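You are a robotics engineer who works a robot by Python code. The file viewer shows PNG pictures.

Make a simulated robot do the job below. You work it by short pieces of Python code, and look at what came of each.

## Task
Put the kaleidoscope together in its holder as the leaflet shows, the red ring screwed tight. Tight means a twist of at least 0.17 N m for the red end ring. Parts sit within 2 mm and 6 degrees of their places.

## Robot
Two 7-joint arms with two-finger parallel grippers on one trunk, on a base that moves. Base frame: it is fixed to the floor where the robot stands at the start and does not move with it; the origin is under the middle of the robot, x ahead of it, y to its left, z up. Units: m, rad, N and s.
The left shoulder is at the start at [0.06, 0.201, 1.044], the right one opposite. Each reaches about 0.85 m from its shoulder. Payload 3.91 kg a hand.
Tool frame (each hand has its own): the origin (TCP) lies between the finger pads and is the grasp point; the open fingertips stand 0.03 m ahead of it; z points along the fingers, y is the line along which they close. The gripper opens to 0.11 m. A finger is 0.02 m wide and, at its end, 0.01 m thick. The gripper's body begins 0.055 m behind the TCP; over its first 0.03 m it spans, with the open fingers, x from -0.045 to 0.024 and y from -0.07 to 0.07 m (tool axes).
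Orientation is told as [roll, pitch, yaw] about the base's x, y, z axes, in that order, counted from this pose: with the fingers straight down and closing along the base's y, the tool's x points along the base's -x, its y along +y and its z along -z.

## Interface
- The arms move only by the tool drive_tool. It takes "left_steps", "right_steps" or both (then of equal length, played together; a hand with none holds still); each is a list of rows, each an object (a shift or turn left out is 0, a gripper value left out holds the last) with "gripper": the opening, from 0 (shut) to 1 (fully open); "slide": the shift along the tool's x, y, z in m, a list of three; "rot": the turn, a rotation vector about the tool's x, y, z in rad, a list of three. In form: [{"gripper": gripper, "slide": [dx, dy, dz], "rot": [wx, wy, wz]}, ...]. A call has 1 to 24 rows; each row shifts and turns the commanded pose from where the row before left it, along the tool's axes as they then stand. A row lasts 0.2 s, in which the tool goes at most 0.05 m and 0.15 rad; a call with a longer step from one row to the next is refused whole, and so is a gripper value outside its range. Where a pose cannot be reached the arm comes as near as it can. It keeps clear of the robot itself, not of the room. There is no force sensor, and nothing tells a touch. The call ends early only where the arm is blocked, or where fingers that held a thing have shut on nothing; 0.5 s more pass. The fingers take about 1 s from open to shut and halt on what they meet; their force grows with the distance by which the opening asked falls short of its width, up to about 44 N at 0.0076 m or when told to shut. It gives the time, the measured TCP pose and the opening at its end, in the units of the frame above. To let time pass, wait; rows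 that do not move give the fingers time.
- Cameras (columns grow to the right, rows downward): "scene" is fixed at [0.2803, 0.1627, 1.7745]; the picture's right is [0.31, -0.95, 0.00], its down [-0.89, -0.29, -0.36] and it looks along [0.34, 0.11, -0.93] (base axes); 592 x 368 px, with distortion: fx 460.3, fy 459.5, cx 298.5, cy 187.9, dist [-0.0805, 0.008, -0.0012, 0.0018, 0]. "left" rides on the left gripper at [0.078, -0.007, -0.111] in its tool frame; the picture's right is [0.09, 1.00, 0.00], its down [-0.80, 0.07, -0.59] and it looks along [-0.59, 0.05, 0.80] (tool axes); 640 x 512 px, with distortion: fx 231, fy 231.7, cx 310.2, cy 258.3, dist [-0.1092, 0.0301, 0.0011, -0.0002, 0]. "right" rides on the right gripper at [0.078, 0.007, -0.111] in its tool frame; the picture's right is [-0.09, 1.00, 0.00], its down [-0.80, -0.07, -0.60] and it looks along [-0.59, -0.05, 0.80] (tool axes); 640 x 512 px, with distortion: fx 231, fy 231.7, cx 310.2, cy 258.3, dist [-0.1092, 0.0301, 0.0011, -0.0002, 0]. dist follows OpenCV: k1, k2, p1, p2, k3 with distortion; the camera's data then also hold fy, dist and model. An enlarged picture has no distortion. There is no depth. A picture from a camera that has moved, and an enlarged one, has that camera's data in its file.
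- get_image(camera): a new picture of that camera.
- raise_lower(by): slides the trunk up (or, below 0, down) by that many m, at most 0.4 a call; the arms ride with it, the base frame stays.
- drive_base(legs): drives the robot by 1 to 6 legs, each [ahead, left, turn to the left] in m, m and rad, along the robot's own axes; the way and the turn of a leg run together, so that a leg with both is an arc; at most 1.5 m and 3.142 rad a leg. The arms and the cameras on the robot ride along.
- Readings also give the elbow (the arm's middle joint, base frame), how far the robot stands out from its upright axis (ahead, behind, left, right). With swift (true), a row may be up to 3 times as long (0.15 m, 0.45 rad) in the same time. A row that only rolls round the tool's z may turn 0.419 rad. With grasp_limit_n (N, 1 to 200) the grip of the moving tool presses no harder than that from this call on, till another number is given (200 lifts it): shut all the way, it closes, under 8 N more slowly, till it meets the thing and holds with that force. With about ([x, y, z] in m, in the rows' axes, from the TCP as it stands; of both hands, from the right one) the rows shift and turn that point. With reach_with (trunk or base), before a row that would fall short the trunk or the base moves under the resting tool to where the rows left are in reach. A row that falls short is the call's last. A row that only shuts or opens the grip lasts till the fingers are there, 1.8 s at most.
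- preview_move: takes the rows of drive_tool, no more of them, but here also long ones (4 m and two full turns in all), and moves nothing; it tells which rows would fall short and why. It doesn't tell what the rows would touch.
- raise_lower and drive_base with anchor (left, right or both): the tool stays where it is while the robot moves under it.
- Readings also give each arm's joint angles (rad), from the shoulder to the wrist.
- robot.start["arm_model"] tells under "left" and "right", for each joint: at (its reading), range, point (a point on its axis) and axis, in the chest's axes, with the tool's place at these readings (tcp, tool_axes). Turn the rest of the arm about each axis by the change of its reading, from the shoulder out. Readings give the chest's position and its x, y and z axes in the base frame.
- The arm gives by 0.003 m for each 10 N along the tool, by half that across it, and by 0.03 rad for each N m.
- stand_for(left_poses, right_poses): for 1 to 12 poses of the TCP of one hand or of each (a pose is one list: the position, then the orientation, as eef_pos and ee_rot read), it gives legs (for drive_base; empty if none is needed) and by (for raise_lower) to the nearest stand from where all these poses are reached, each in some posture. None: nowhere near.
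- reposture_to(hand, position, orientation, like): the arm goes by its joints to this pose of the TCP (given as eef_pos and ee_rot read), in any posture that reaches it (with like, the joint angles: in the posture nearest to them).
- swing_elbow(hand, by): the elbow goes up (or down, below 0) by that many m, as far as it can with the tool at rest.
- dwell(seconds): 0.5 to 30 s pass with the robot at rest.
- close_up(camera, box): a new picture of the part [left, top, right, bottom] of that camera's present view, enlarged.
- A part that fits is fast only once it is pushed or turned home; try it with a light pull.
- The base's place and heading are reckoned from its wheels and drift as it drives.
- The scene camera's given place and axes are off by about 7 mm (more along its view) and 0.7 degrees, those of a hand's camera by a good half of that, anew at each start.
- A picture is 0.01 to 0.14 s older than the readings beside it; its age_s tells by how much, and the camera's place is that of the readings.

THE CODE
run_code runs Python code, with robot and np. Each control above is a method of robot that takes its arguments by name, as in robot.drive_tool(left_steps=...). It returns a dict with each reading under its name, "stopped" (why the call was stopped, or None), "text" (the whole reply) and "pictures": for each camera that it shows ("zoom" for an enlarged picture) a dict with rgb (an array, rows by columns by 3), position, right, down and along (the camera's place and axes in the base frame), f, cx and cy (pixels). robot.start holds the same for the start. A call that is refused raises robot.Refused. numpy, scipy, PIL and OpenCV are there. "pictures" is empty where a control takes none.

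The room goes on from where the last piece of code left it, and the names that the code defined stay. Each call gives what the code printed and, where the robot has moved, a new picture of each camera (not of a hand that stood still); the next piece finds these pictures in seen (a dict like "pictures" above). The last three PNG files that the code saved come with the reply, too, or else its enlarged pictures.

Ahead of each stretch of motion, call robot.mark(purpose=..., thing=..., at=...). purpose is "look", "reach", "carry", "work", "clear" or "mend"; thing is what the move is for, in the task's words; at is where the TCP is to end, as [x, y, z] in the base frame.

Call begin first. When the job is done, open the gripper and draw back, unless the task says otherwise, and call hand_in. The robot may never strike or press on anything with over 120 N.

Request:
begin()

```text
The code runs in /workdir/runs/start0.
t: 0.0
left_eef_pos: [0.4465, 0.3895, 1.0928]
left_ee_rot: [-0.003, 0.0, 0.0]
left_gripper_width: 0.1099
left_joint angles: [0.194, 0.25, -0.042, 1.398, -0.332, 1.417, -0.195]
left_elbow: [0.1411, 0.3285, 1.3471]
right_eef_pos: [0.3088, 0.0074, 1.1943]
right_ee_rot: [0.0, 0.003, 0.002]
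right_gripper_width: 0.1096
right_joint angles: [-1.038, 0.29, -0.168, 1.477, -0.176, 1.648, 0.881]
right_elbow: [0.1096, -0.2351, 1.3795]
trunk travel left (down, up): [-0.488, 0.102]
robot x, y, heading: [0.0015, 0.0002, 0.001]
stands out: [0.491, 0.287, 0.459, 0.306]
chest position: [0.002, 0.0008, 1.0435]
chest axes: [[1.0, 0.0, -0.0014], [0.0, 1.0, -0.0008], [0.0014, 0.0008, 1.0]]
at 0 s; pictures: scene, right, left
```

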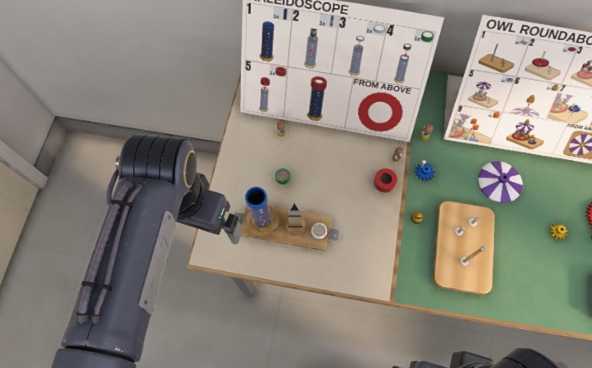

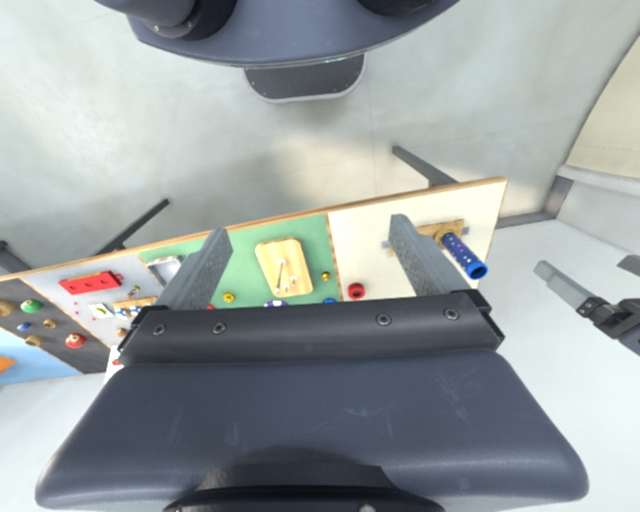

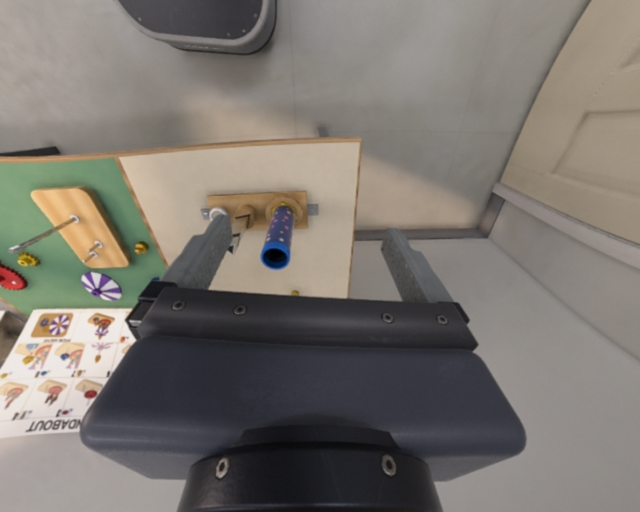

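```python
from PIL import Image
import cv2
print(robot.start.keys())
def save(p,name):
    Image.fromarray(p['rgb']).save(name)
r=robot.close_up(camera='scene',box=[230,0,450,145]); p=r['pictures']['zoom']; print(p.keys(), p['rgb'].shape); save(p,'a.png')
print({k:v for k,v in p.items() if k!='rgb'})
r=robot.close_up(camera='scene',box=[225,150,355,260]); p2=r['pictures']['zoom']; save(p2,'b.png')
print({k:v for k,v in robot.start['pictures']['left'].items() if k!='rgb'})
print(robot.start['arm_model'])
```

```text
dict_keys(['stopped', 'text', 't', 'left_eef_pos', 'left_ee_rot', 'left_gripper_width', 'left_joint angles', 'left_elbow', 'right_eef_pos', 'right_ee_rot', 'right_gripper_width', 'right_joint angles', 'right_elbow', 'trunk travel left (down, up)', 'robot x, y, heading', 'stands out', 'chest position', 'chest axes', 'pictures', 'arm_model'])
dict_keys(['position', 'right', 'down', 'along', 'f', 'cx', 'cy', 'age_s', 'rgb']) (373, 592, 3)
{'position': array([0.2803, 0.1627, 1.7745]), 'right': array([ 0.31  , -0.9507,  0.    ]), 'down': array([-0.8873, -0.2893, -0.3591]), 'along': array([ 0.3414,  0.1113, -0.9333]), 'f': 1153.6, 'cx': 189.8, 'cy': 480.9, 'age_s': 0.066}
{'position': array([0.3695, 0.3828, 1.2051]), 'right': array([-0.0876,  0.9961, -0.0032]), 'down': array([0.8018, 0.0725, 0.5932]), 'along': array([ 0.5911,  0.0493, -0.805 ]), 'f': 231.0, 'cx': 310.2, 'cy': 258.3, 'fy': 231.7, 'dist': array([-0.1092,  0.0301,  0.0011, -0.0002,  0.    ]), 'model': 'radial', 'age_s': 0.097}
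{'left': {'at': [0.19426, 0.25028, -0.04189, 1.39783, -0.33126, 1.41721, -0.196], 'range': [[-2.25147, 2.25147], [-1.46608, 2.05949], [-2.56563, 2.56563], [0.03491, 2.6529], [-2.86234, 2.86234], [-2.00713, 2.00713], [-3.00197, 3.00197]], 'point': [[0.0588, 0.1455, -0.1508], [0.0586, 0.2006, 0.0005], [0.0831, 0.2387, 0.0912], [0.1403, 0.3278, 0.3028], [0.2371, 0.347, 0.2877], [0.4429, 0.3878, 0.2557], [0.4431, 0.3877, 0.1857]], 'axis': [[-0.0013, 0.3421, 0.9397], [-0.1927, 0.922, -0.336], [-0.2419, -0.3764, -0.8943], [-0.2323, 0.9173, -0.3233], [-0.9697, -0.1924, 0.1508], [-0.1949, 0.9808, -0.0019], [-0.0026, 0.0014, 1.0]], 'slides': [False, False, False, False, False, False, False], 'tcp': [0.4434, 0.3875, 0.0507], 'tool_axes': [[-1.0, -0.0001, -0.0026], [-0.0001, 1.0, -0.0014], [0.0026, -0.0014, -1.0]]}, 'right': {'at': [-1.03777, 0.29007, -0.16703, 1.4769, -0.17575, 1.64811, 0.88104], 'range': [[-2.25147, 2.25147], [-1.46608, 2.05949], [-2.56563, 2.56563], [0.03491, 2.6529], [-2.86234, 2.86234], [-2.00713, 2.00713], [-3.00197, 3.00197]], 'point': [[0.0588, -0.1469, -0.151], [0.0586, -0.2023, 0.0001], [0.0732, -0.2122, 0.1], [0.1073, -0.2354, 0.333], [0.1706, -0.1586, 0.3409], [0.3051, 0.0046, 0.3577], [0.3052, 0.0046, 0.2877]], 'axis': [[0.0013, 0.3437, -0.9391], [-0.8615, 0.4773, 0.1735], [0.144, -0.098, 0.9847], [-0.7685, 0.6158, 0.1737], [0.6342, 0.7691, 0.0791], [-0.7715, 0.6362, -0.0007], [0.0017, 0.001, -1.0]], 'slides': [False, False, False, False, False, False, False], 'tcp': [0.3055, 0.0048, 0.1527], 'tool_axes': [[-1.0, -0.0002, -0.0017], [-0.0002, 1.0, 0.001], [0.0017, 0.001, -1.0]]}}
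at 0 s; pictures: a.png, b.png
```

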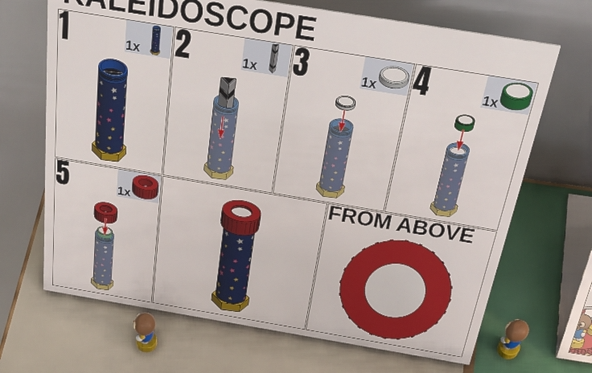

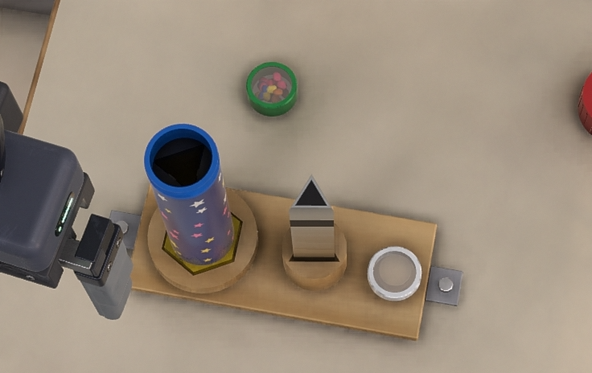

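```python
def zoom(cam,box,name=None):
    r=robot.close_up(camera=cam,box=box); p=r['pictures']['zoom']
    if name: save(p,name)
    return p
def mosaic(ps,name,cols=2,scale=1):
    ims=[p['rgb'] if isinstance(p,dict) else p for p in ps]
    h=max(i.shape[0] for i in ims); w=max(i.shape[1] for i in ims)
    rows=(len(ims)+cols-1)//cols
    M=np.zeros((rows*h,cols*w,3),np.uint8)
    for k,i in enumerate(ims):
        M[(k//cols)*h:(k//cols)*h+i.shape[0],(k%cols)*w:(k%cols)*w+i.shape[1]]=i
    if scale!=1: M=cv2.resize(M,None,fx=scale,fy=scale,interpolation=cv2.INTER_CUBIC)
    Image.fromarray(M).save(name)
ps=[zoom('scene',b) for b in ([243,5,343,70],[338,15,438,87],[243,60,343,125],[335,75,435,140])]
mosaic(ps,'a.png',scale=1.3)
ps=[zoom('scene',b) for b in ([232,180,292,240],[278,195,338,245],[262,160,312,195],[360,160,410,200])]
mosaic(ps,'b.png',scale=1.3)
for p in ps: print({k:v for k,v in p.items() if k!='rgb'},p['rgb'].shape)
```

```text
{'position': array([0.2803, 0.1627, 1.7745]), 'right': array([ 0.31  , -0.9507,  0.    ]), 'down': array([-0.8873, -0.2893, -0.3591]), 'along': array([ 0.3414,  0.1113, -0.9333]), 'f': 2845.3, 'cx': 522.3, 'cy': 49.0, 'age_s': 0.066} (373, 592, 3)
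{'position': array([0.2803, 0.1627, 1.7745]), 'right': array([ 0.31  , -0.9507,  0.    ]), 'down': array([-0.8873, -0.2893, -0.3591]), 'along': array([ 0.3414,  0.1113, -0.9333]), 'f': 3417.3, 'cx': 225.4, 'cy': -52.7, 'age_s': 0.066} (373, 592, 3)
{'position': array([0.2803, 0.1627, 1.7745]), 'right': array([ 0.31  , -0.9507,  0.    ]), 'down': array([-0.8873, -0.2893, -0.3591]), 'along': array([ 0.3414,  0.1113, -0.9333]), 'f': 4898.6, 'cx': 418.6, 'cy': 297.8, 'age_s': 0.066} (373, 592, 3)
{'position': array([0.2803, 0.1627, 1.7745]), 'right': array([ 0.31  , -0.9507,  0.    ]), 'down': array([-0.8873, -0.2893, -0.3591]), 'along': array([ 0.3414,  0.1113, -0.9333]), 'f': 4277.1, 'cx': -509.5, 'cy': 259.9, 'age_s': 0.066} (373, 592, 3)
at 0 s; pictures: a.png, b.png
```

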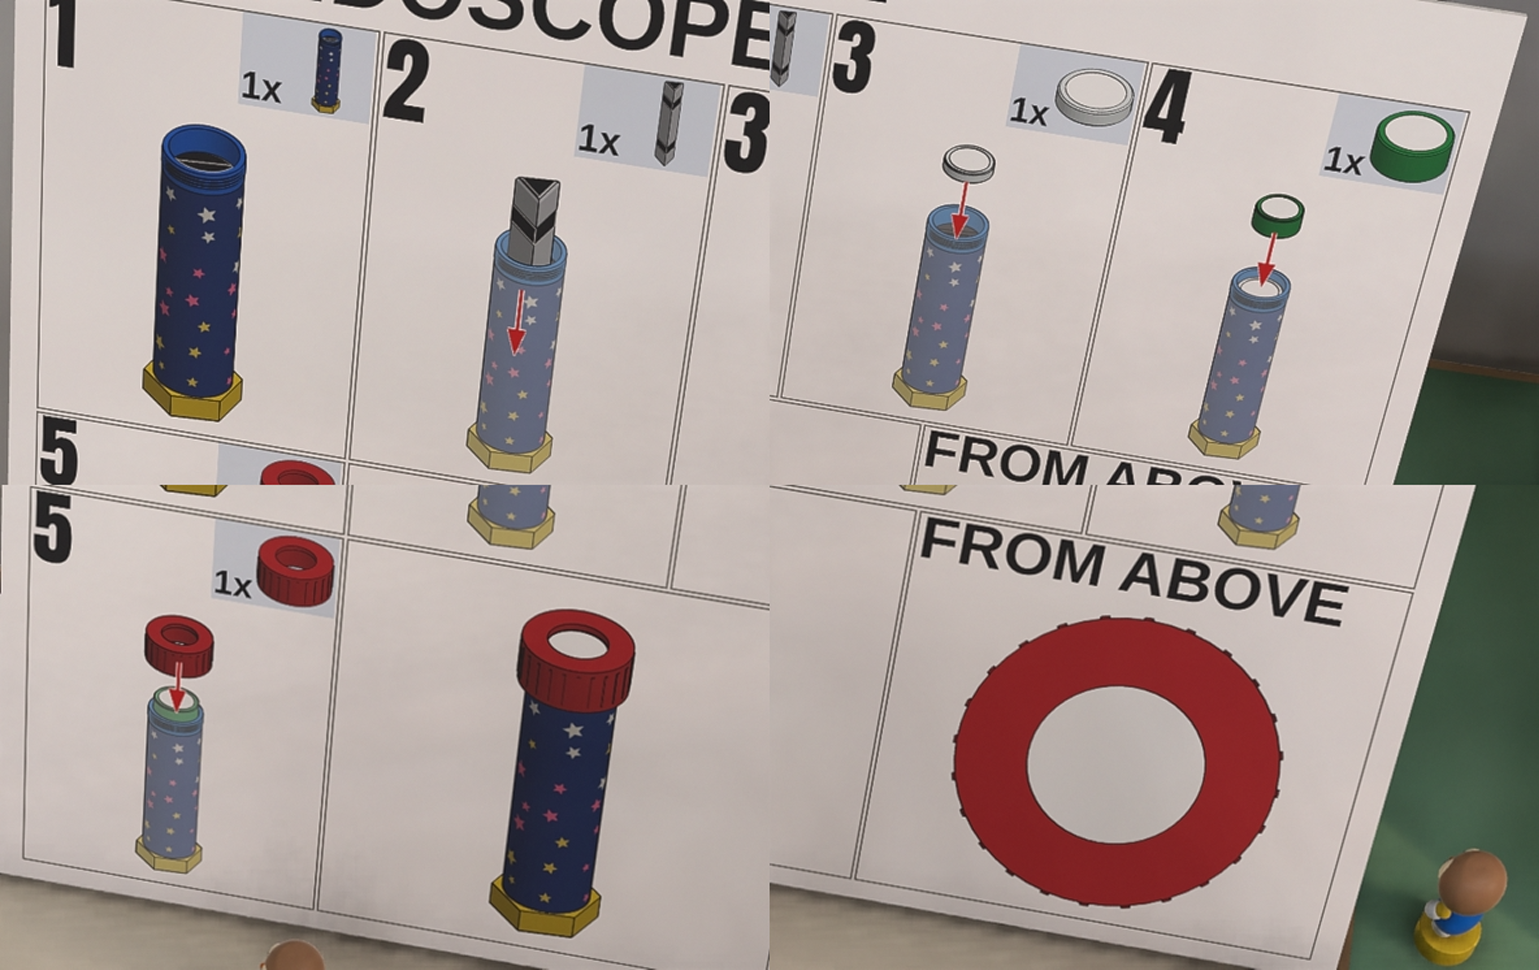

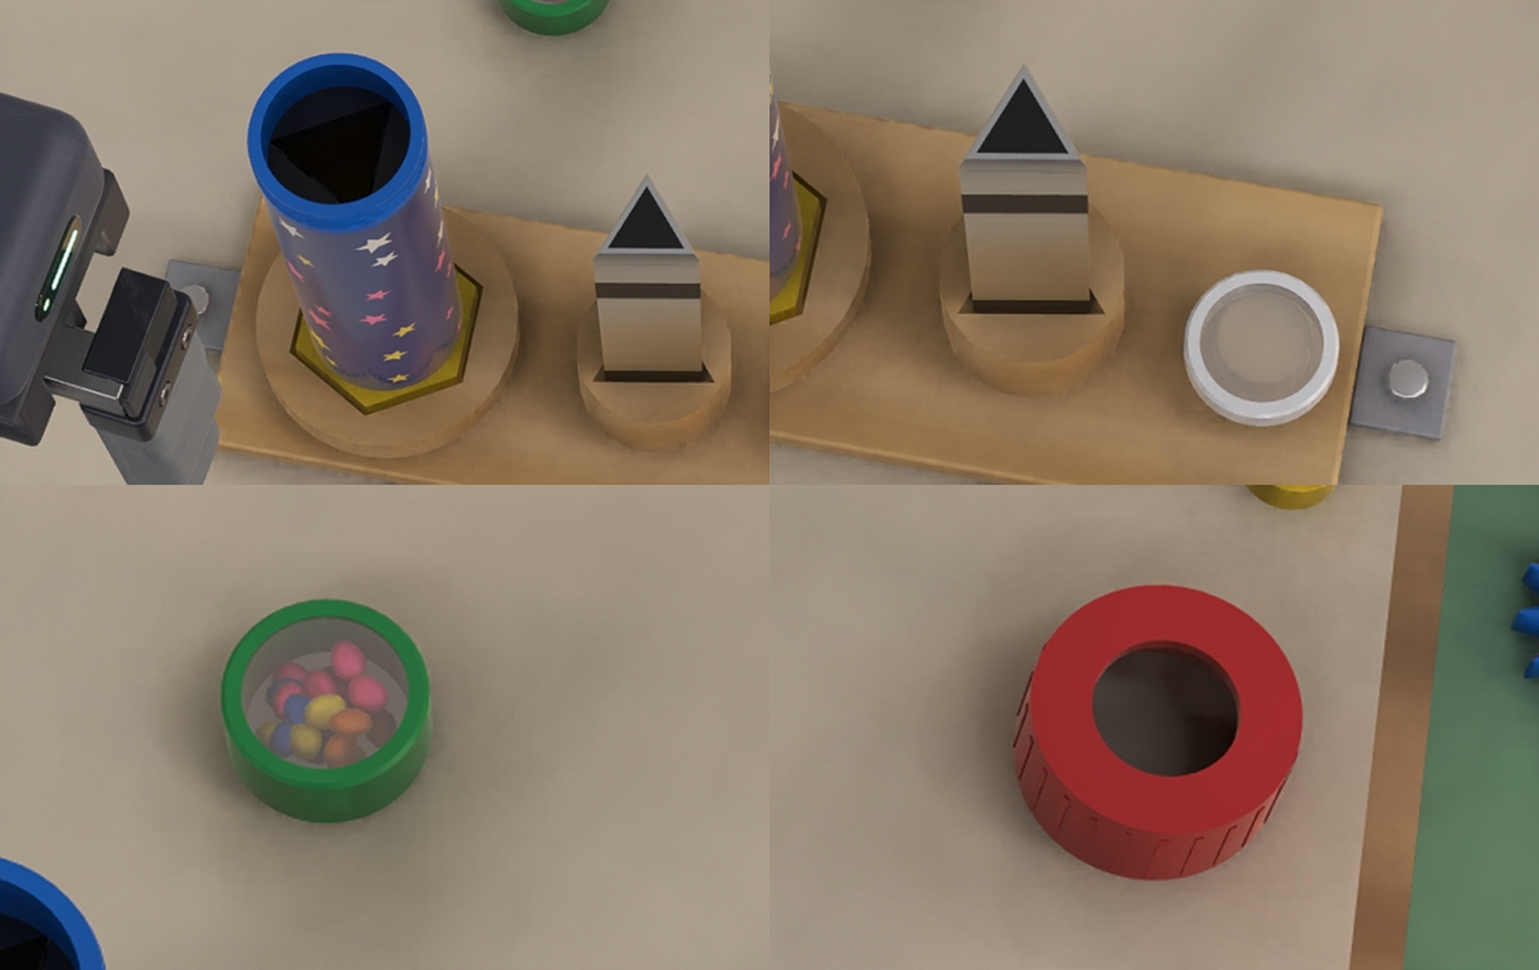

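```python
L1=zoom('left',[195,180,315,276]); 
L2=zoom('left',[250,232,302,274]);
R1=zoom('right',[400,205,500,285]);
R2=zoom('right',[330,265,390,313]);
mosaic([L1,L2,R1,R2],'a.png',scale=1.2)
for p in (L1,L2,R1,R2): print({k:v for k,v in p.items() if k!='rgb'},p['rgb'].shape)
S1=zoom('scene',[238,184,276,210])
im=S1['rgb'].astype(float); im=(np.clip(im/90,0,1)**0.7*255).astype(np.uint8)
im2=L2['rgb'].astype(float); im2=(np.clip(im2/90,0,1)**0.7*255).astype(np.uint8)
mosaic([im,im2],'b.png',scale=1.2)
```

```text
{'position': array([0.3695, 0.3828, 1.2051]), 'right': array([-0.0876,  0.9961, -0.0032]), 'down': array([0.8018, 0.0725, 0.5932]), 'along': array([ 0.5911,  0.0493, -0.805 ]), 'f': 1185.7, 'cx': 615.1, 'cy': 418.4, 'age_s': 0.097} (512, 640, 3)
{'position': array([0.3695, 0.3828, 1.2051]), 'right': array([-0.0876,  0.9961, -0.0032]), 'down': array([0.8018, 0.0725, 0.5932]), 'along': array([ 0.5911,  0.0493, -0.805 ]), 'f': 2800.6, 'cx': 737.9, 'cy': 320.6, 'age_s': 0.097} (512, 640, 3)
{'position': array([0.2298, 0.0154, 1.3071]), 'right': array([ 0.0879,  0.9961, -0.0011]), 'down': array([ 0.8017, -0.0701,  0.5936]), 'along': array([ 0.5913, -0.053 , -0.8048]), 'f': 1307.1, 'cx': -517.3, 'cy': 338.2, 'age_s': 0.079} (512, 640, 3)
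{'position': array([0.2298, 0.0154, 1.3071]), 'right': array([ 0.0879,  0.9961, -0.0011]), 'down': array([ 0.8017, -0.0701,  0.5936]), 'along': array([ 0.5913, -0.053 , -0.8048]), 'f': 2401.3, 'cx': -205.9, 'cy': -67.4, 'age_s': 0.079} (512, 640, 3)
at 0 s; pictures: a.png, b.png
```

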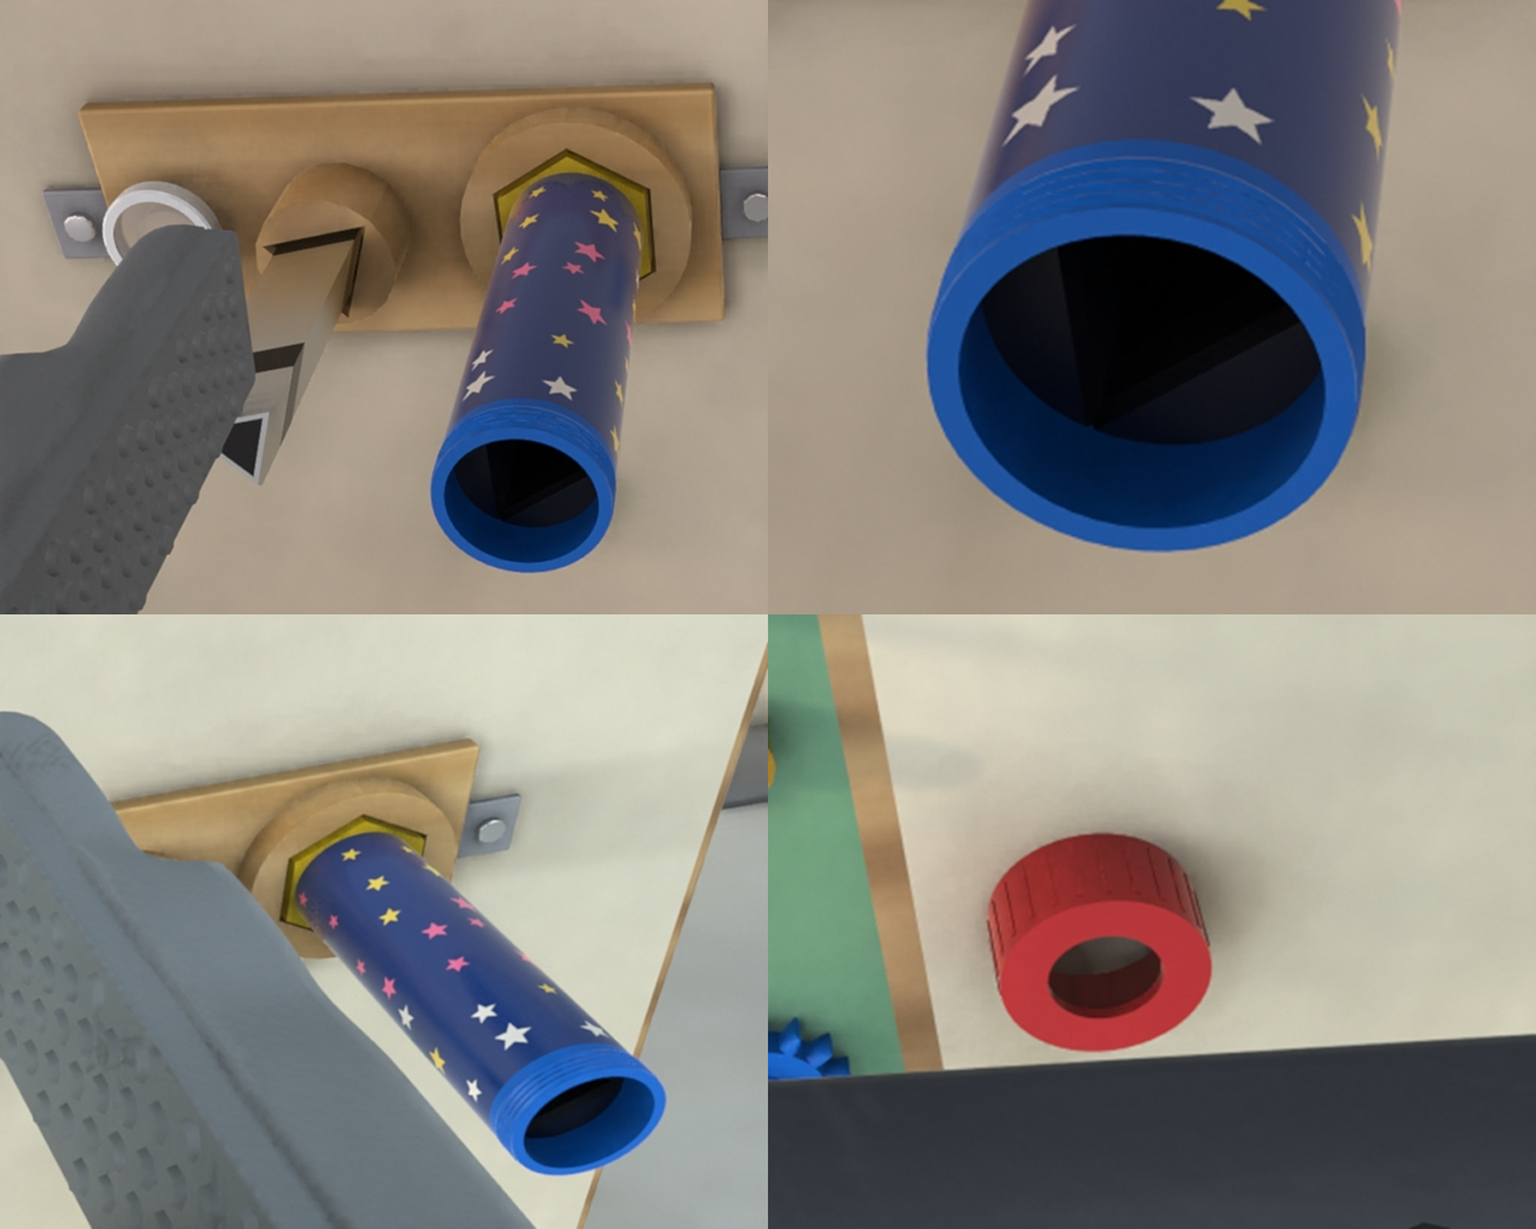

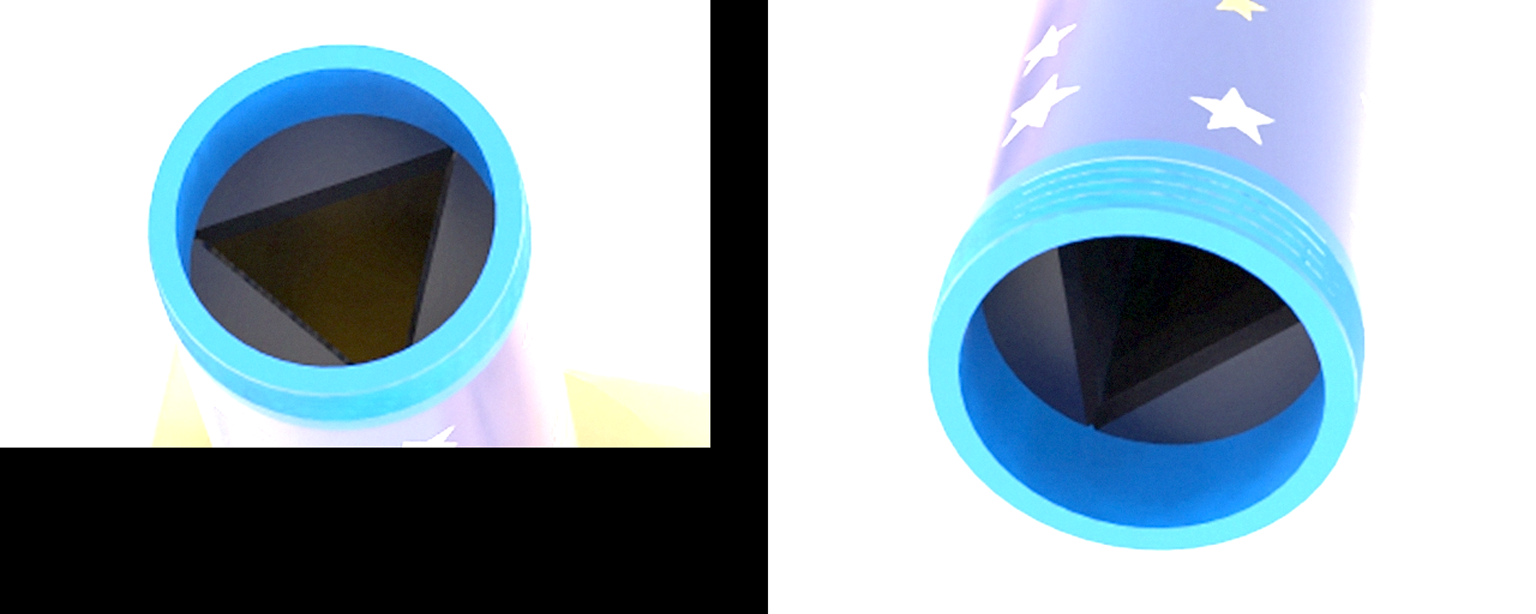

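```python
from scipy.spatial.transform import Rotation as Rot
from scipy.optimize import least_squares
from scipy import ndimage as ndi
np.set_printoptions(precision=4,suppress=True,linewidth=150)
def camR(p): 
    M=np.array([p['right'],p['down'],p['along']],float).T
    u,s,vt=np.linalg.svd(M); return u@vt
def ray(p,uv):
    uv=np.atleast_2d(np.array(uv,float))
    if 'dist' in p:
        K=np.array([[p['f'],0,p['cx']],[0,p['fy'],p['cy']],[0,0,1]])
        xy=cv2.undistortPoints(uv.reshape(-1,1,2),K,np.array(p['dist'])).reshape(-1,2)
    else:
        xy=(uv-[p['cx'],p['cy']])/p['f']
    d=np.c_[xy,np.ones(len(xy))]@camR(p).T
    return d/np.linalg.norm(d,axis=1,keepdims=True)
def proj(p,X):
    X=np.atleast_2d(np.array(X,float)); c=(X-p['position'])@camR(p)
    if 'dist' in p:
        K=np.array([[p['f'],0,p['cx']],[0,p['fy'],p['cy']],[0,0,1]])
        return cv2.projectPoints(c,np.zeros(3),np.zeros(3),K,np.array(p['dist']))[0].reshape(-1,2)
    return c[:,:2]/c[:,2:]*p['f']+[p['cx'],p['cy']]
def onz(p,uv,z):
    d=ray(p,uv); t=(z-p['position'][2])/d[:,2]; return p['position']+d*t[:,None]
def tri(obs):
    A=np.zeros((3,3));b=np.zeros(3)
    for p,uv in obs:
        d=ray(p,uv)[0]; M=np.eye(3)-np.outer(d,d); A+=M; b+=M@p['position']
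    X=np.linalg.solve(A,b)
    res=[np.linalg.norm(np.cross(X-p['position'],ray(p,uv)[0])) for p,uv in obs]
    return X,np.array(res)
Sa,Sb,Sc,Sd=ps
def m13(x,y): return (x/1.3%592,y/1.3%373)
def m12(x,y): return (x/1.2%640,y/1.2%512)
print('tube top',tri([(Sa,m13(336,134)),(L1,m12(521,501)),(R1,m12(589,1119))]))
print('hex near vertex',tri([(Sa,m13(365,414)),(L1,m12(566,149)),(R1,m12(364,814))]))
print('prism apex',tri([(Sb,m13(1024,64)),(L1,m12(261,485))]))
print('prism left',tri([(Sb,m13(964,159)),(L1,m12(269,413))]))
print('socket left',tri([(Sb,m13(958,313)),(L1,m12(364,228))]))
print('socket right',tri([(Sb,m13(1105,314)),(L1,m12(263,247))]))
print('screw R',tri([(Sb,m13(1409,377)),(L1,m12(78,228))]))
print('screw L',tri([(Sa,m13(193,299)),(L1,m12(757,208)),(R1,m12(491,831))]))
print('red',tri([(Sd,m13(1166,708)),(R2,m12(1105,976))]))
print('lens',tri([(Sb,m13(1261,344)),(L1,m12(158,233))]))
```

```text
tube top (array([0.549 , 0.341 , 0.9555]), array([0.0135, 0.0121, 0.0047]))
hex near vertex (array([0.5229, 0.3361, 0.8191]), array([0.0173, 0.0142, 0.005 ]))
prism apex (array([0.576 , 0.273 , 0.9138]), array([0.0137, 0.0137]))
prism left (array([0.5531, 0.2779, 0.9146]), array([0.014, 0.014]))
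socket left (array([0.5505, 0.2795, 0.8146]), array([0.0153, 0.0153]))
socket right (array([0.562 , 0.2479, 0.8098]), array([0.0151, 0.0151]))
screw R (array([0.5797, 0.1774, 0.7732]), array([0.0145, 0.0145]))
screw L (array([0.5402, 0.3919, 0.8104]), array([0.0157, 0.0141, 0.0052]))
red (array([0.6953, 0.1012, 0.8546]), array([0.0021, 0.0021]))
lens (array([0.5698, 0.2116, 0.7933]), array([0.0135, 0.0135]))
at 0 s; pictures: none, as the robot has not moved
```

```python
print('tube top',tri([(L1,m12(521,501)),(R1,m12(589,1119))]))
print('hex near vertex',tri([(L1,m12(566,149)),(R1,m12(364,814))]))
print('screw L',tri([(L1,m12(757,208)),(R1,m12(491,831))]))
print('tube top',tri([(Sa,m13(336,134)),(R1,m12(589,1119))]))
print('hex near vertex',tri([(Sa,m13(365,414)),(R1,m12(364,814))]))
G=zoom('scene',[170,165,290,250])
st=robot.start
def Rtool(rpy): return Rot.from_euler('xyz',rpy).as_matrix()@np.diag([-1.,1,-1])
def pose(r,h): return np.array(r[h+'_eef_pos'],float),Rtool(r[h+'_ee_rot'])
P,R=pose(st,'left')
def draw(p,pts,col=(255,0,0),im=None,s=1,rad=2):
    im=(cv2.resize(p['rgb'],None,fx=s,fy=s,interpolation=cv2.INTER_CUBIC) if im is None else im).copy()
    for u in proj(p,pts):
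        if np.all(np.abs(u)<1e4): cv2.circle(im,tuple(int(round(((c+.5)*s-.5)*16)) for c in u),int(rad*16),col,-1,cv2.LINE_AA,4)
    return im
pts=[P+R@np.array([x,y,z]) for x in(-.01,.01) for y in(-.055,-.065,.055) for z in (0.03,)]
G2=zoom('right',[520,230,640,340])
mosaic([draw(G,pts),draw(G2,pts)],'a.png',scale=1.2)
for k in ('left','right','scene'): 
    im=st['pictures'][k]['rgb']
im=draw(st['pictures']['left'],[P+R@np.array([x,y,z]) for x in(-.01,0,.01) for y in(-.055,.055) for z in (0,0.03,)],s=2)
Image.fromarray(im).save('b.png')
mosaic([st['pictures']['scene']],'c.png',cols=1,scale=2.5)
```

```text
tube top (array([0.5637, 0.3498, 0.9459]), array([0.0002, 0.0002]))
hex near vertex (array([0.5378, 0.3456, 0.8056]), array([0.0007, 0.0007]))
screw L (array([0.5578, 0.4042, 0.7917]), array([0.0007, 0.0007]))
tube top (array([0.535 , 0.3259, 0.9736]), array([0.0034, 0.0034]))
hex near vertex (array([0.5041, 0.3169, 0.8529]), array([0.0045, 0.0045]))
at 0 s; pictures: a.png, b.png, c.png
```

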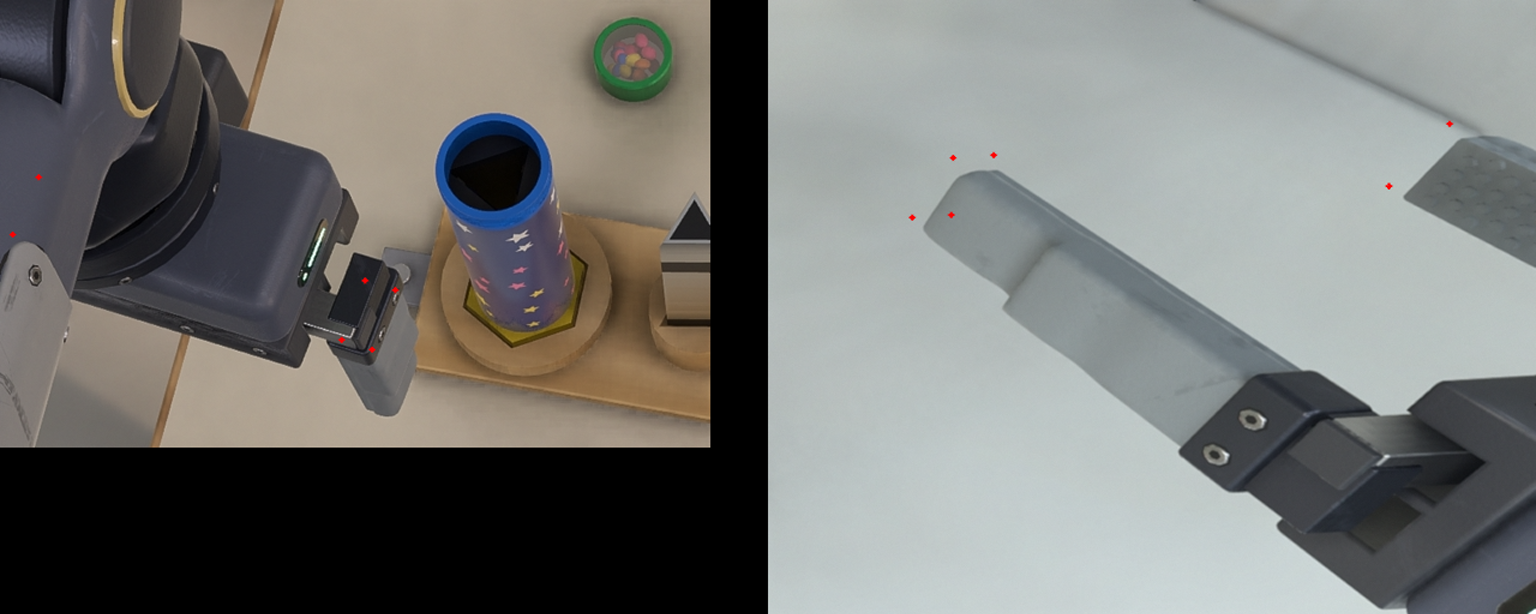

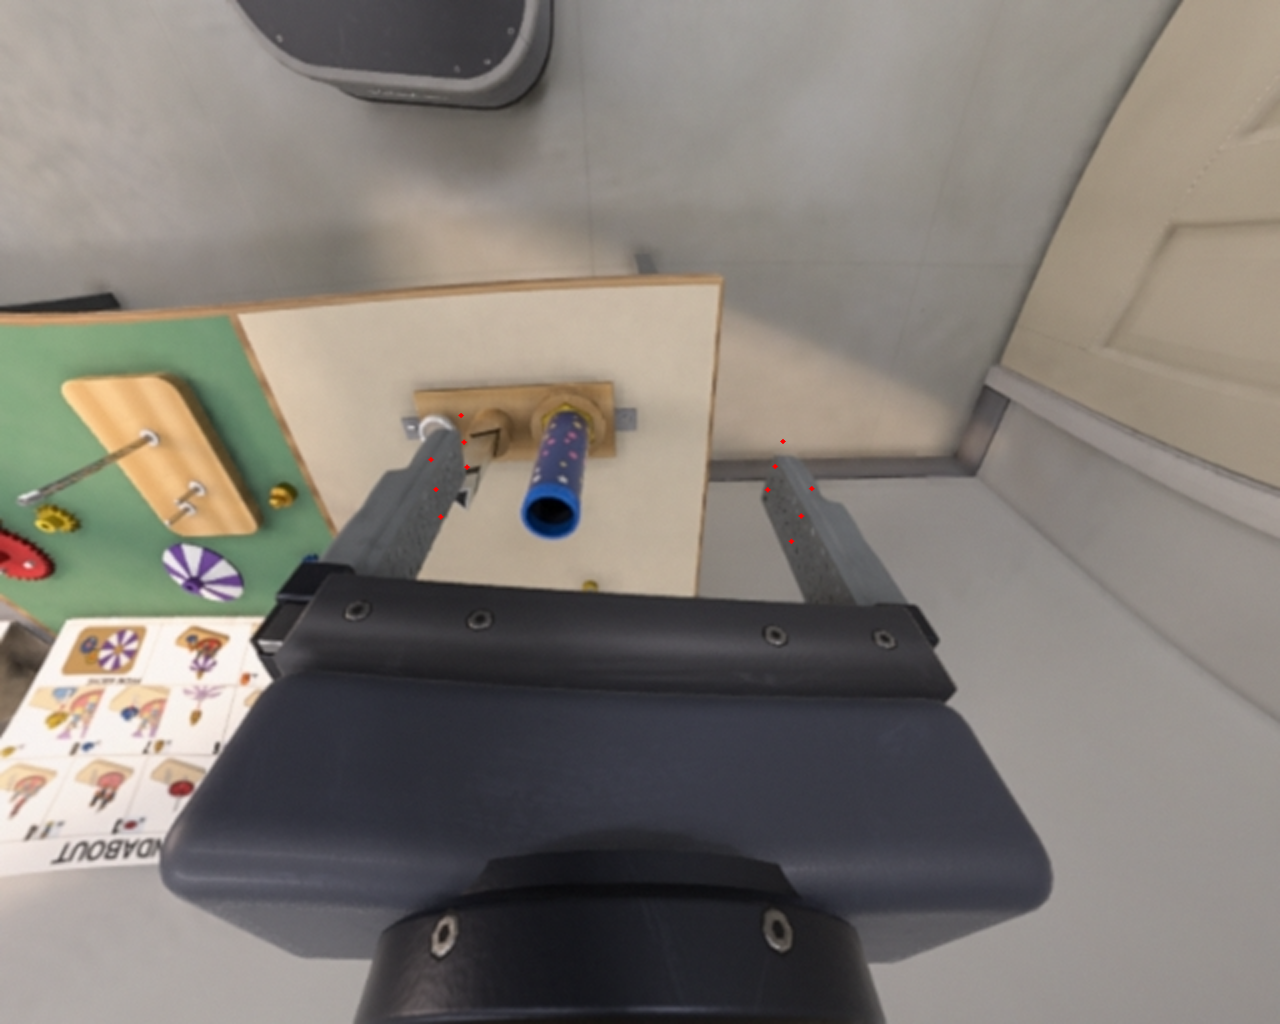

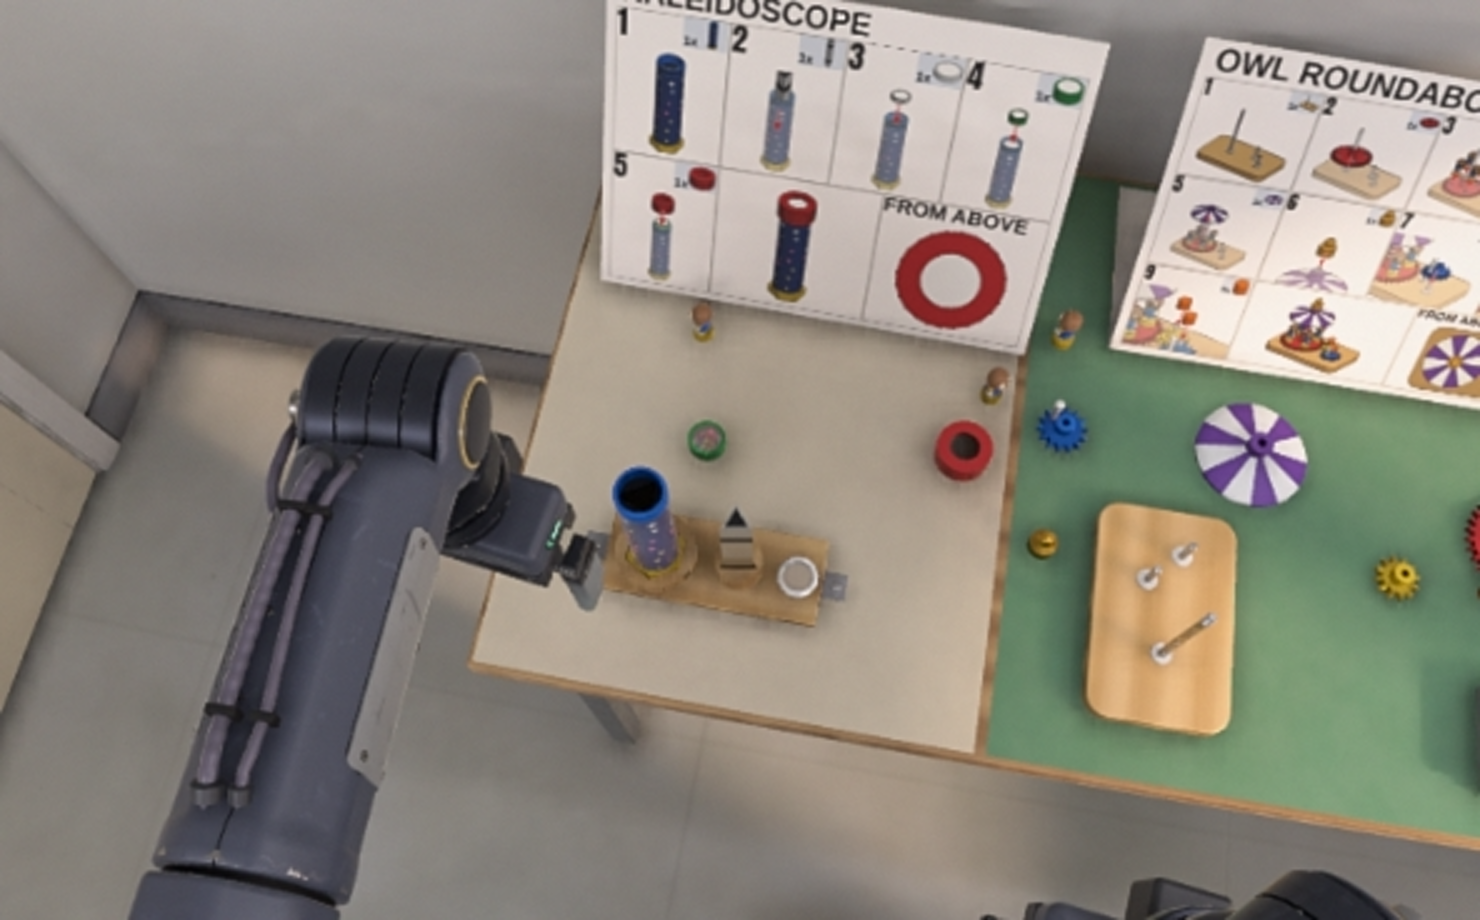

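```python
Se=zoom('scene',[400,195,510,275]); Sf=zoom('scene',[180,240,260,290])
Le=zoom('left',[0,195,150,285]); Lf=zoom('left',[335,120,385,160])
Re=zoom('right',[260,240,340,304]); Rf=zoom('right',[480,160,530,200])
mosaic([Se,Le,Re,Sf,Lf,Rf],'a.png',cols=3)
```

```text
at 0 s; pictures: a.png
```

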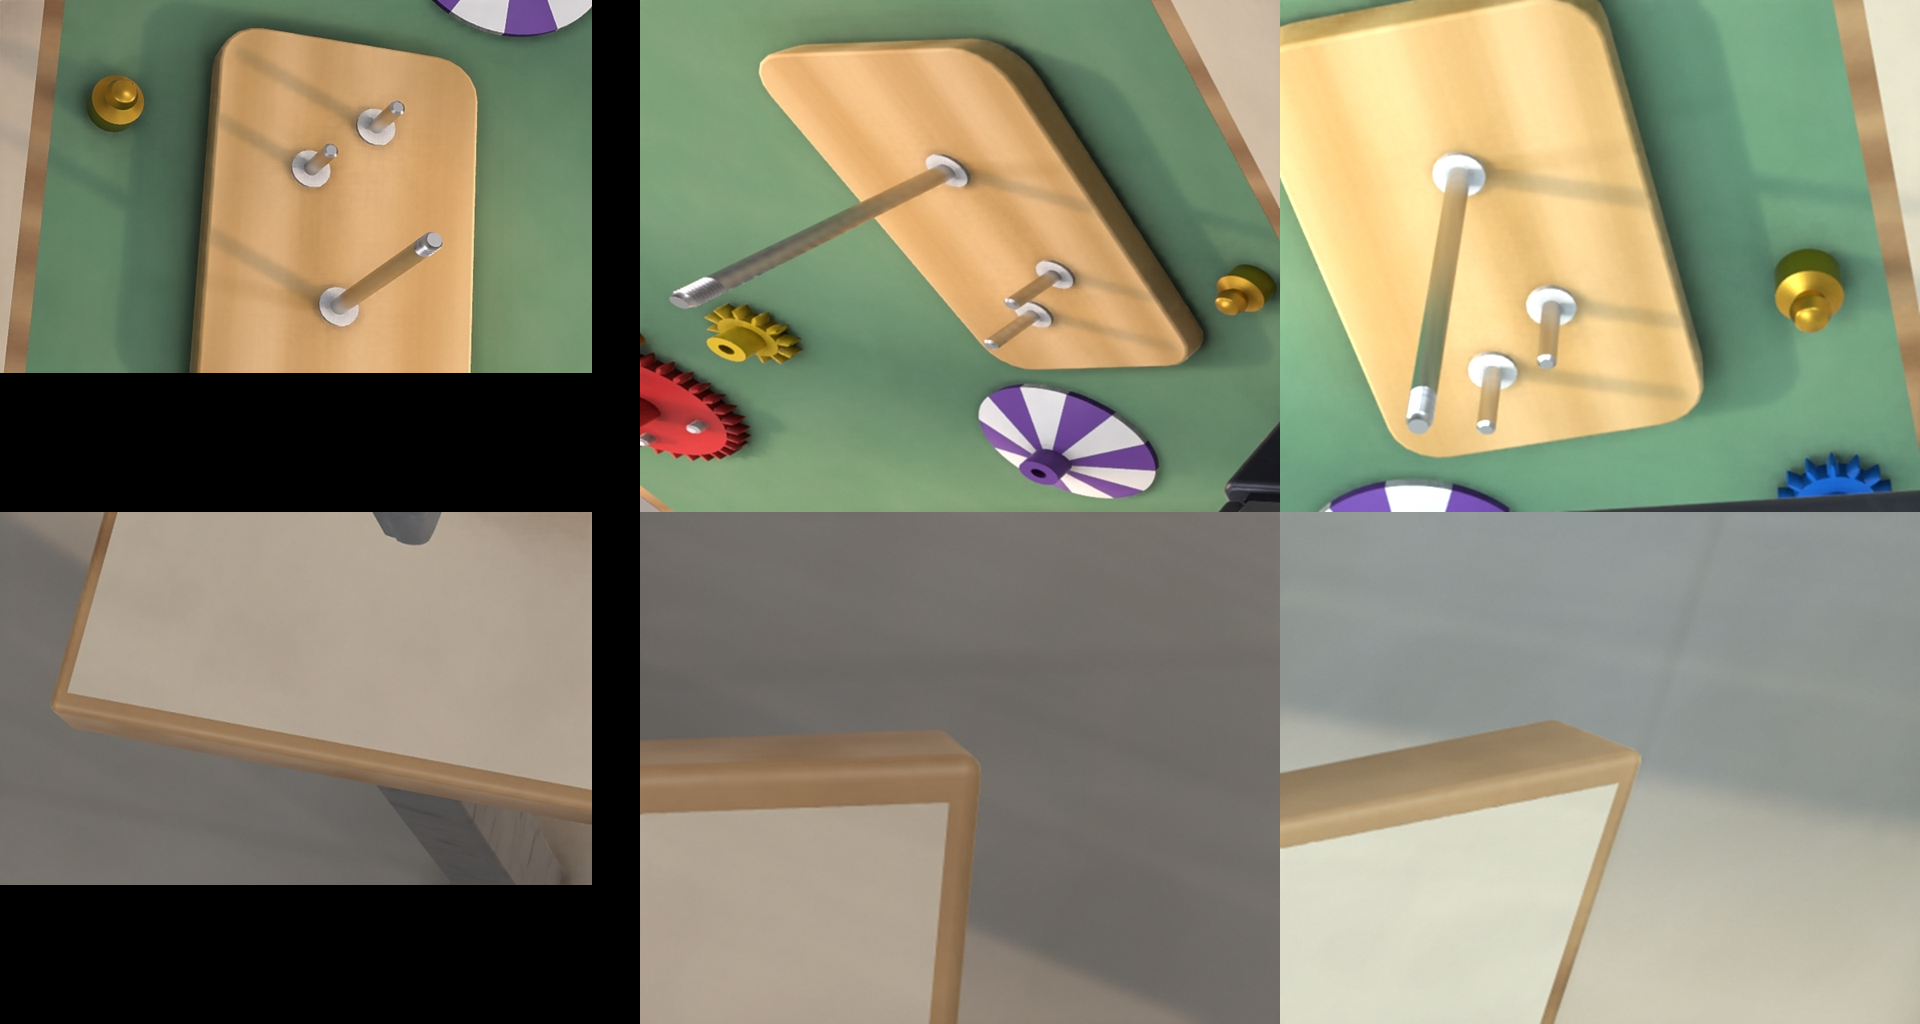

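```python
def m1(x,y): return (x%640,y%512)
def adj(p,d):
    q=dict(p); Rc=camR(p); R2_=Rc@Rot.from_rotvec(d[3:]).as_matrix()
    q['position']=p['position']+Rc@d[:3]; q['right'],q['down'],q['along']=R2_.T; return q
OBS={
'tube':[('s',Sa,m13(336,134)),('l',L1,m12(521,501)),('r',R1,m12(589,1119))],
'hex':[('s',Sa,m13(365,414)),('l',L1,m12(566,149)),('r',R1,m12(364,814))],
'apex':[('s',Sb,m13(1024,64)),('l',L1,m12(261,485))],
'pleft':[('s',Sb,m13(964,159)),('l',L1,m12(269,413))],
'sleft':[('s',Sb,m13(958,313)),('l',L1,m12(364,228))],
'sright':[('s',Sb,m13(1105,314)),('l',L1,m12(263,247))],
'scrR':[('s',Sb,m13(1409,377)),('l',L1,m12(78,228))],
'scrL':[('s',Sa,m13(193,299)),('l',L1,m12(757,208)),('r',R1,m12(491,831))],
'red':[('s',Sd,m13(1166,708)),('r',R2,m12(1105,976))],
'lens':[('s',Sb,m13(1261,344)),('l',L1,m12(158,233))],
'rodtop':[('s',Se,m1(433,240)),('l',Le,m1(682,300)),('r',Re,m1(1417,423))],
'rodbase':[('s',Se,m1(339,306)),('l',Le,m1(947,171)),('r',Re,m1(1459,176))],
'p1':[('s',Se,m1(331,150)),('l',Le,m1(1010,302)),('r',Re,m1(1547,362))],
'p2':[('s',Se,m1(398,107)),('l',Le,m1(990,344)),('r',Re,m1(1486,428))],
'ball':[('s',Se,m1(123,94)),('l',Le,m1(1229,303)),('r',Re,m1(1811,314))],
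'corner':[('s',Sf,m1(68,692)),('l',Lf,m1(948,803)),('r',Rf,m1(1618,783))],
}
names=list(OBS)
X0=np.array([tri([(p,u) for c,p,u in OBS[n]])[0] for n in names])
sig={'s':np.r_[[.005,.005,.008],[.008]*3],'l':np.r_[[.0025]*3,[.004]*3],'r':np.r_[[.0025]*3,[.004]*3]}
def f(x):
    D={'s':x[:6],'l':x[6:12],'r':x[12:18]}; X=x[18:].reshape(-1,3); out=[]
    for n,Xi in zip(names,X):
        for c,p,u in OBS[n]:
            out+=list((proj(adj(p,D[c]),Xi)[0]-u)/(1.5 if n not in('lens','tube') else 4))
    for c in D: out+=list(D[c]/sig[c])
    return np.array(out)
s=least_squares(f,np.r_[np.zeros(18),X0.ravel()],x_scale=0.003)
print(s.x[:18].reshape(3,6)); print(np.round(s.fun,1))
D0={'s':s.x[:6],'l':s.x[6:12],'r':s.x[12:18]}
PT=dict(zip(names,s.x[18:].reshape(-1,3)))
for n in names: print(n,PT[n])
zt=PT['corner'][2]
print('green',onz(adj(Sc,D0['s']),m13(326,692),zt+0.016))
print('red',onz(adj(Sd,D0['s']),m13(1166,708),zt+0.024))
S0=adj(st['pictures']['scene'],D0['s'])
print('figs',onz(S0,np.array([[703,333],[991,394],[1063,340]])/2.5,zt))
print('leaflet bottom',onz(S0,np.array([[602,281],[1025,353]])/2.5,zt))
print('table edge',onz(S0,np.array([[470,662],[980,752],[1478,840]])/2.5,zt))
print('leg foot',onz(S0,np.array([[632,740]])/2.5,0), 'base front',onz(st['pictures']['right'],[[300,100],[255,90],[360,85]],0.2))
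print('wall foot',onz(S0,np.array([[150,325],[540,385],[115,445]])/2.5,0))
```

```text
[[-0.0025 -0.0091  0.0058  0.0186 -0.0031  0.0112]
 [ 0.0003 -0.0015 -0.0026 -0.001   0.0019 -0.0017]
 [-0.0013 -0.0002  0.0017  0.0019 -0.0042 -0.0004]]
[-0.2  0.3  0.1  0.1 -0.2  0.3 -0.2  0.1 -0.   0.1 -0.1  0.  -0.1 -0.2 -0.1 -0.2 -0.1 -0.3 -0.2 -0.3 -0.1 -0.5 -0.2 -0.5 -0.1 -0.4 -0.2 -0.4  0.1
  0.4  0.2  0.5 -0.   0.3  0.1  0.4 -0.1 -0.1  0.2 -0.   0.2 -0.1  0.1  0.9  0.4  1.   0.7  0.1  0.  -0.3  0.5  0.1 -0.2 -0.2  0.  -0.4 -0.1  0.2
 -0.3  0.5  0.1  0.9 -0.3 -0.2 -0.1  0.1  0.   0.4 -0.1 -0.1 -0.4 -0.2 -0.1 -0.1 -0.3  0.   0.5 -0.1  0.2 -0.1  0.   0.  -0.5 -1.8  0.7  2.3 -0.4
  1.4  0.1 -0.6 -1.  -0.3  0.5 -0.4 -0.5 -0.1  0.7  0.5 -1.1 -0.1]
tube [0.568  0.3495 0.9388]
hex [0.5407 0.3452 0.7968]
apex [0.5918 0.2786 0.9082]
pleft [0.5676 0.2838 0.9105]
sleft [0.5636 0.2867 0.8137]
sright [0.5738 0.2552 0.8118]
scrR [0.589  0.1862 0.7814]
scrL [0.562  0.4056 0.7808]
red [0.7467 0.1087 0.8   ]
lens [0.5799 0.2197 0.8001]
rodtop [ 0.6089 -0.1005  0.9175]
rodbase [ 0.6091 -0.1008  0.7966]
p1 [ 0.6713 -0.0763  0.8266]
p2 [ 0.7022 -0.1029  0.8263]
ball [0.6806 0.0184 0.7999]
corner [0.4274 0.4729 0.7764]
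green [[0.6872 0.3396 0.7924]]
red [[0.7465 0.1088 0.8004]]
figs [[0.7991 0.3812 0.7764]
 [0.8184 0.0961 0.7764]
 [0.8975 0.0413 0.7764]]
leaflet bottom [[0.8255 0.4972 0.7764]
 [0.872  0.0742 0.7764]]
table edge [[ 0.4252  0.4745  0.7764]
 [ 0.484   0.0278  0.7764]
 [ 0.533  -0.4007  0.7764]]
leg foot [[0.4945 0.4293 0.    ]] base front [[ 0.2388 -0.0284  0.2   ]
 [ 0.1844 -0.2054  0.2   ]
 [ 0.2046  0.2164  0.2   ]]
wall foot [[0.9193 1.5113 0.    ]
 [1.0166 0.7837 0.    ]
 [0.6892 1.4546 0.    ]]
at 0 s; pictures: none, as the robot has not moved
```

```python
d2r=np.pi/180
poses=[[0.578,0.274,0.915,0,0,-12*d2r],[0.578,0.274,1.09,0,0,-12*d2r],[0.568,0.35,1.09,0,0,-54*d2r],[0.58,0.22,0.83,0,0,0],[0.687,0.34,0.81,0,0,0],[0.7465,0.109,0.81,0,0,0],[0.7465,0.109,0.9,0,0,0],[0.568,0.35,0.96,0,0,0]]
print(robot.stand_for(left_poses=poses)['text'])
AM=st['arm_model']
def fk(h,q):
    m=AM[h]; R=np.eye(3); t=np.zeros(3); pts=[]
    for a,p,qi,q0 in zip(m['axis'],m['point'],q,m['at']):
        a=np.array(a);p=np.array(p); pts.append(R@p+t)
        Ri=Rot.from_rotvec(a/np.linalg.norm(a)*(qi-q0)).as_matrix()
        t=t+R@(p-Ri@p); R=R@Ri
    return R@np.array(m['tcp'])+t, R@np.array(m['tool_axes']).T, np.array(pts)
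def ik(h,P,R,q0,chest):
    rg=np.array(AM[h]['range'])
    def f(q):
        p,r,_=fk(h,q); return np.r_[(p+chest-P)*100,Rot.from_matrix(r.T@R).as_rotvec()*30,(q-q0)*0.1]
    s=least_squares(f,q0,bounds=(rg[:,0],rg[:,1])); return s.x,np.linalg.norm(s.fun[:3])/100
for b in ([0,0,1.0435],[0.1,0,1.0435],[0.14,0.0,1.0435],[0.16,0.04,1.0435]):
    print(b)
    for p in poses:
        q,e=ik('left',np.array(p[:3]),Rtool(p[3:]),np.array(AM['left']['at']),np.array(b)); print('  ',q.round(2),round(e,4))
```

```text
legs: [[0.225, 0.0, 0.0]]
by: 0.0
[0, 0, 1.0435]
   [ 0.08  0.8  -0.    1.24 -0.39  1.11 -0.12] 0.0
   [-0.02  0.66  0.02  0.93 -0.36  1.57 -0.17] 0.0
   [ 0.16  0.64  0.12  0.89 -0.42  1.59 -1.03] 0.0
   [-0.    0.97 -0.08  1.28 -0.36  0.92  0.19] 0.0
   [ 0.22  1.41 -0.03  0.27 -0.32  1.39 -0.18] 0.0
   [-0.11  1.64 -0.03  0.03 -0.32  1.44  0.14] 0.0305
   [-0.15  1.52 -0.03  0.03 -0.32  1.57  0.14] 0.0319
   [ 0.17  0.71 -0.04  1.16 -0.34  1.22 -0.09] 0.0
[0.1, 0, 1.0435]
   [ 0.09  0.55 -0.01  1.69 -0.43  0.92 -0.05] 0.0
   [ 0.    0.34  0.06  1.41 -0.37  1.42 -0.09] 0.0
   [ 0.21  0.31  0.11  1.37 -0.38  1.43 -1.  ] 0.0
   [-0.05  0.76 -0.13  1.73 -0.41  0.68  0.28] 0.0
   [ 0.23  0.99 -0.06  1.14 -0.35  0.95 -0.06] 0.0
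   [-0.15  1.28 -0.05  0.82 -0.33  1.11  0.29] 0.0
   [-0.19  1.14 -0.04  0.81 -0.32  1.27  0.29] 0.0
   [ 0.2   0.44 -0.06  1.6  -0.37  1.04 -0.07] 0.0
[0.14, 0.0, 1.0435]
   [ 0.1   0.46 -0.02  1.84 -0.46  0.86 -0.02] 0.0
   [ 0.02  0.23  0.07  1.57 -0.37  1.38 -0.08] 0.0
   [ 0.21  0.19  0.08  1.52 -0.37  1.39 -1.02] 0.0
   [-0.08  0.7  -0.17  1.89 -0.44  0.59  0.31] 0.0
   [ 0.24  0.89 -0.08  1.34 -0.37  0.84 -0.04] 0.0
   [-0.17  1.16 -0.07  1.09 -0.34  0.98  0.35] 0.0
   [-0.21  1.01 -0.04  1.07 -0.34  1.15  0.34] 0.0
   [ 0.21  0.34 -0.07  1.75 -0.38  0.99 -0.07] 0.0
[0.16, 0.04, 1.0435]
   [ 0.01  0.44 -0.01  1.94 -0.48  0.83  0.11] 0.0
   [-0.05  0.19  0.12  1.66 -0.37  1.37  0.05] 0.0
   [ 0.13  0.13  0.1   1.64 -0.37  1.37 -0.91] 0.0
   [-0.21  0.7  -0.2   1.96 -0.43  0.55  0.42] 0.0
   [ 0.15  0.86 -0.1   1.48 -0.39  0.77  0.06] 0.0
   [-0.25  1.16 -0.08  1.15 -0.33  0.94  0.43] 0.0
   [-0.29  1.01 -0.04  1.14 -0.33  1.12  0.43] 0.0
   [ 0.14  0.29 -0.04  1.87 -0.41  0.96  0.05] 0.0
at 0 s; pictures: scene
```

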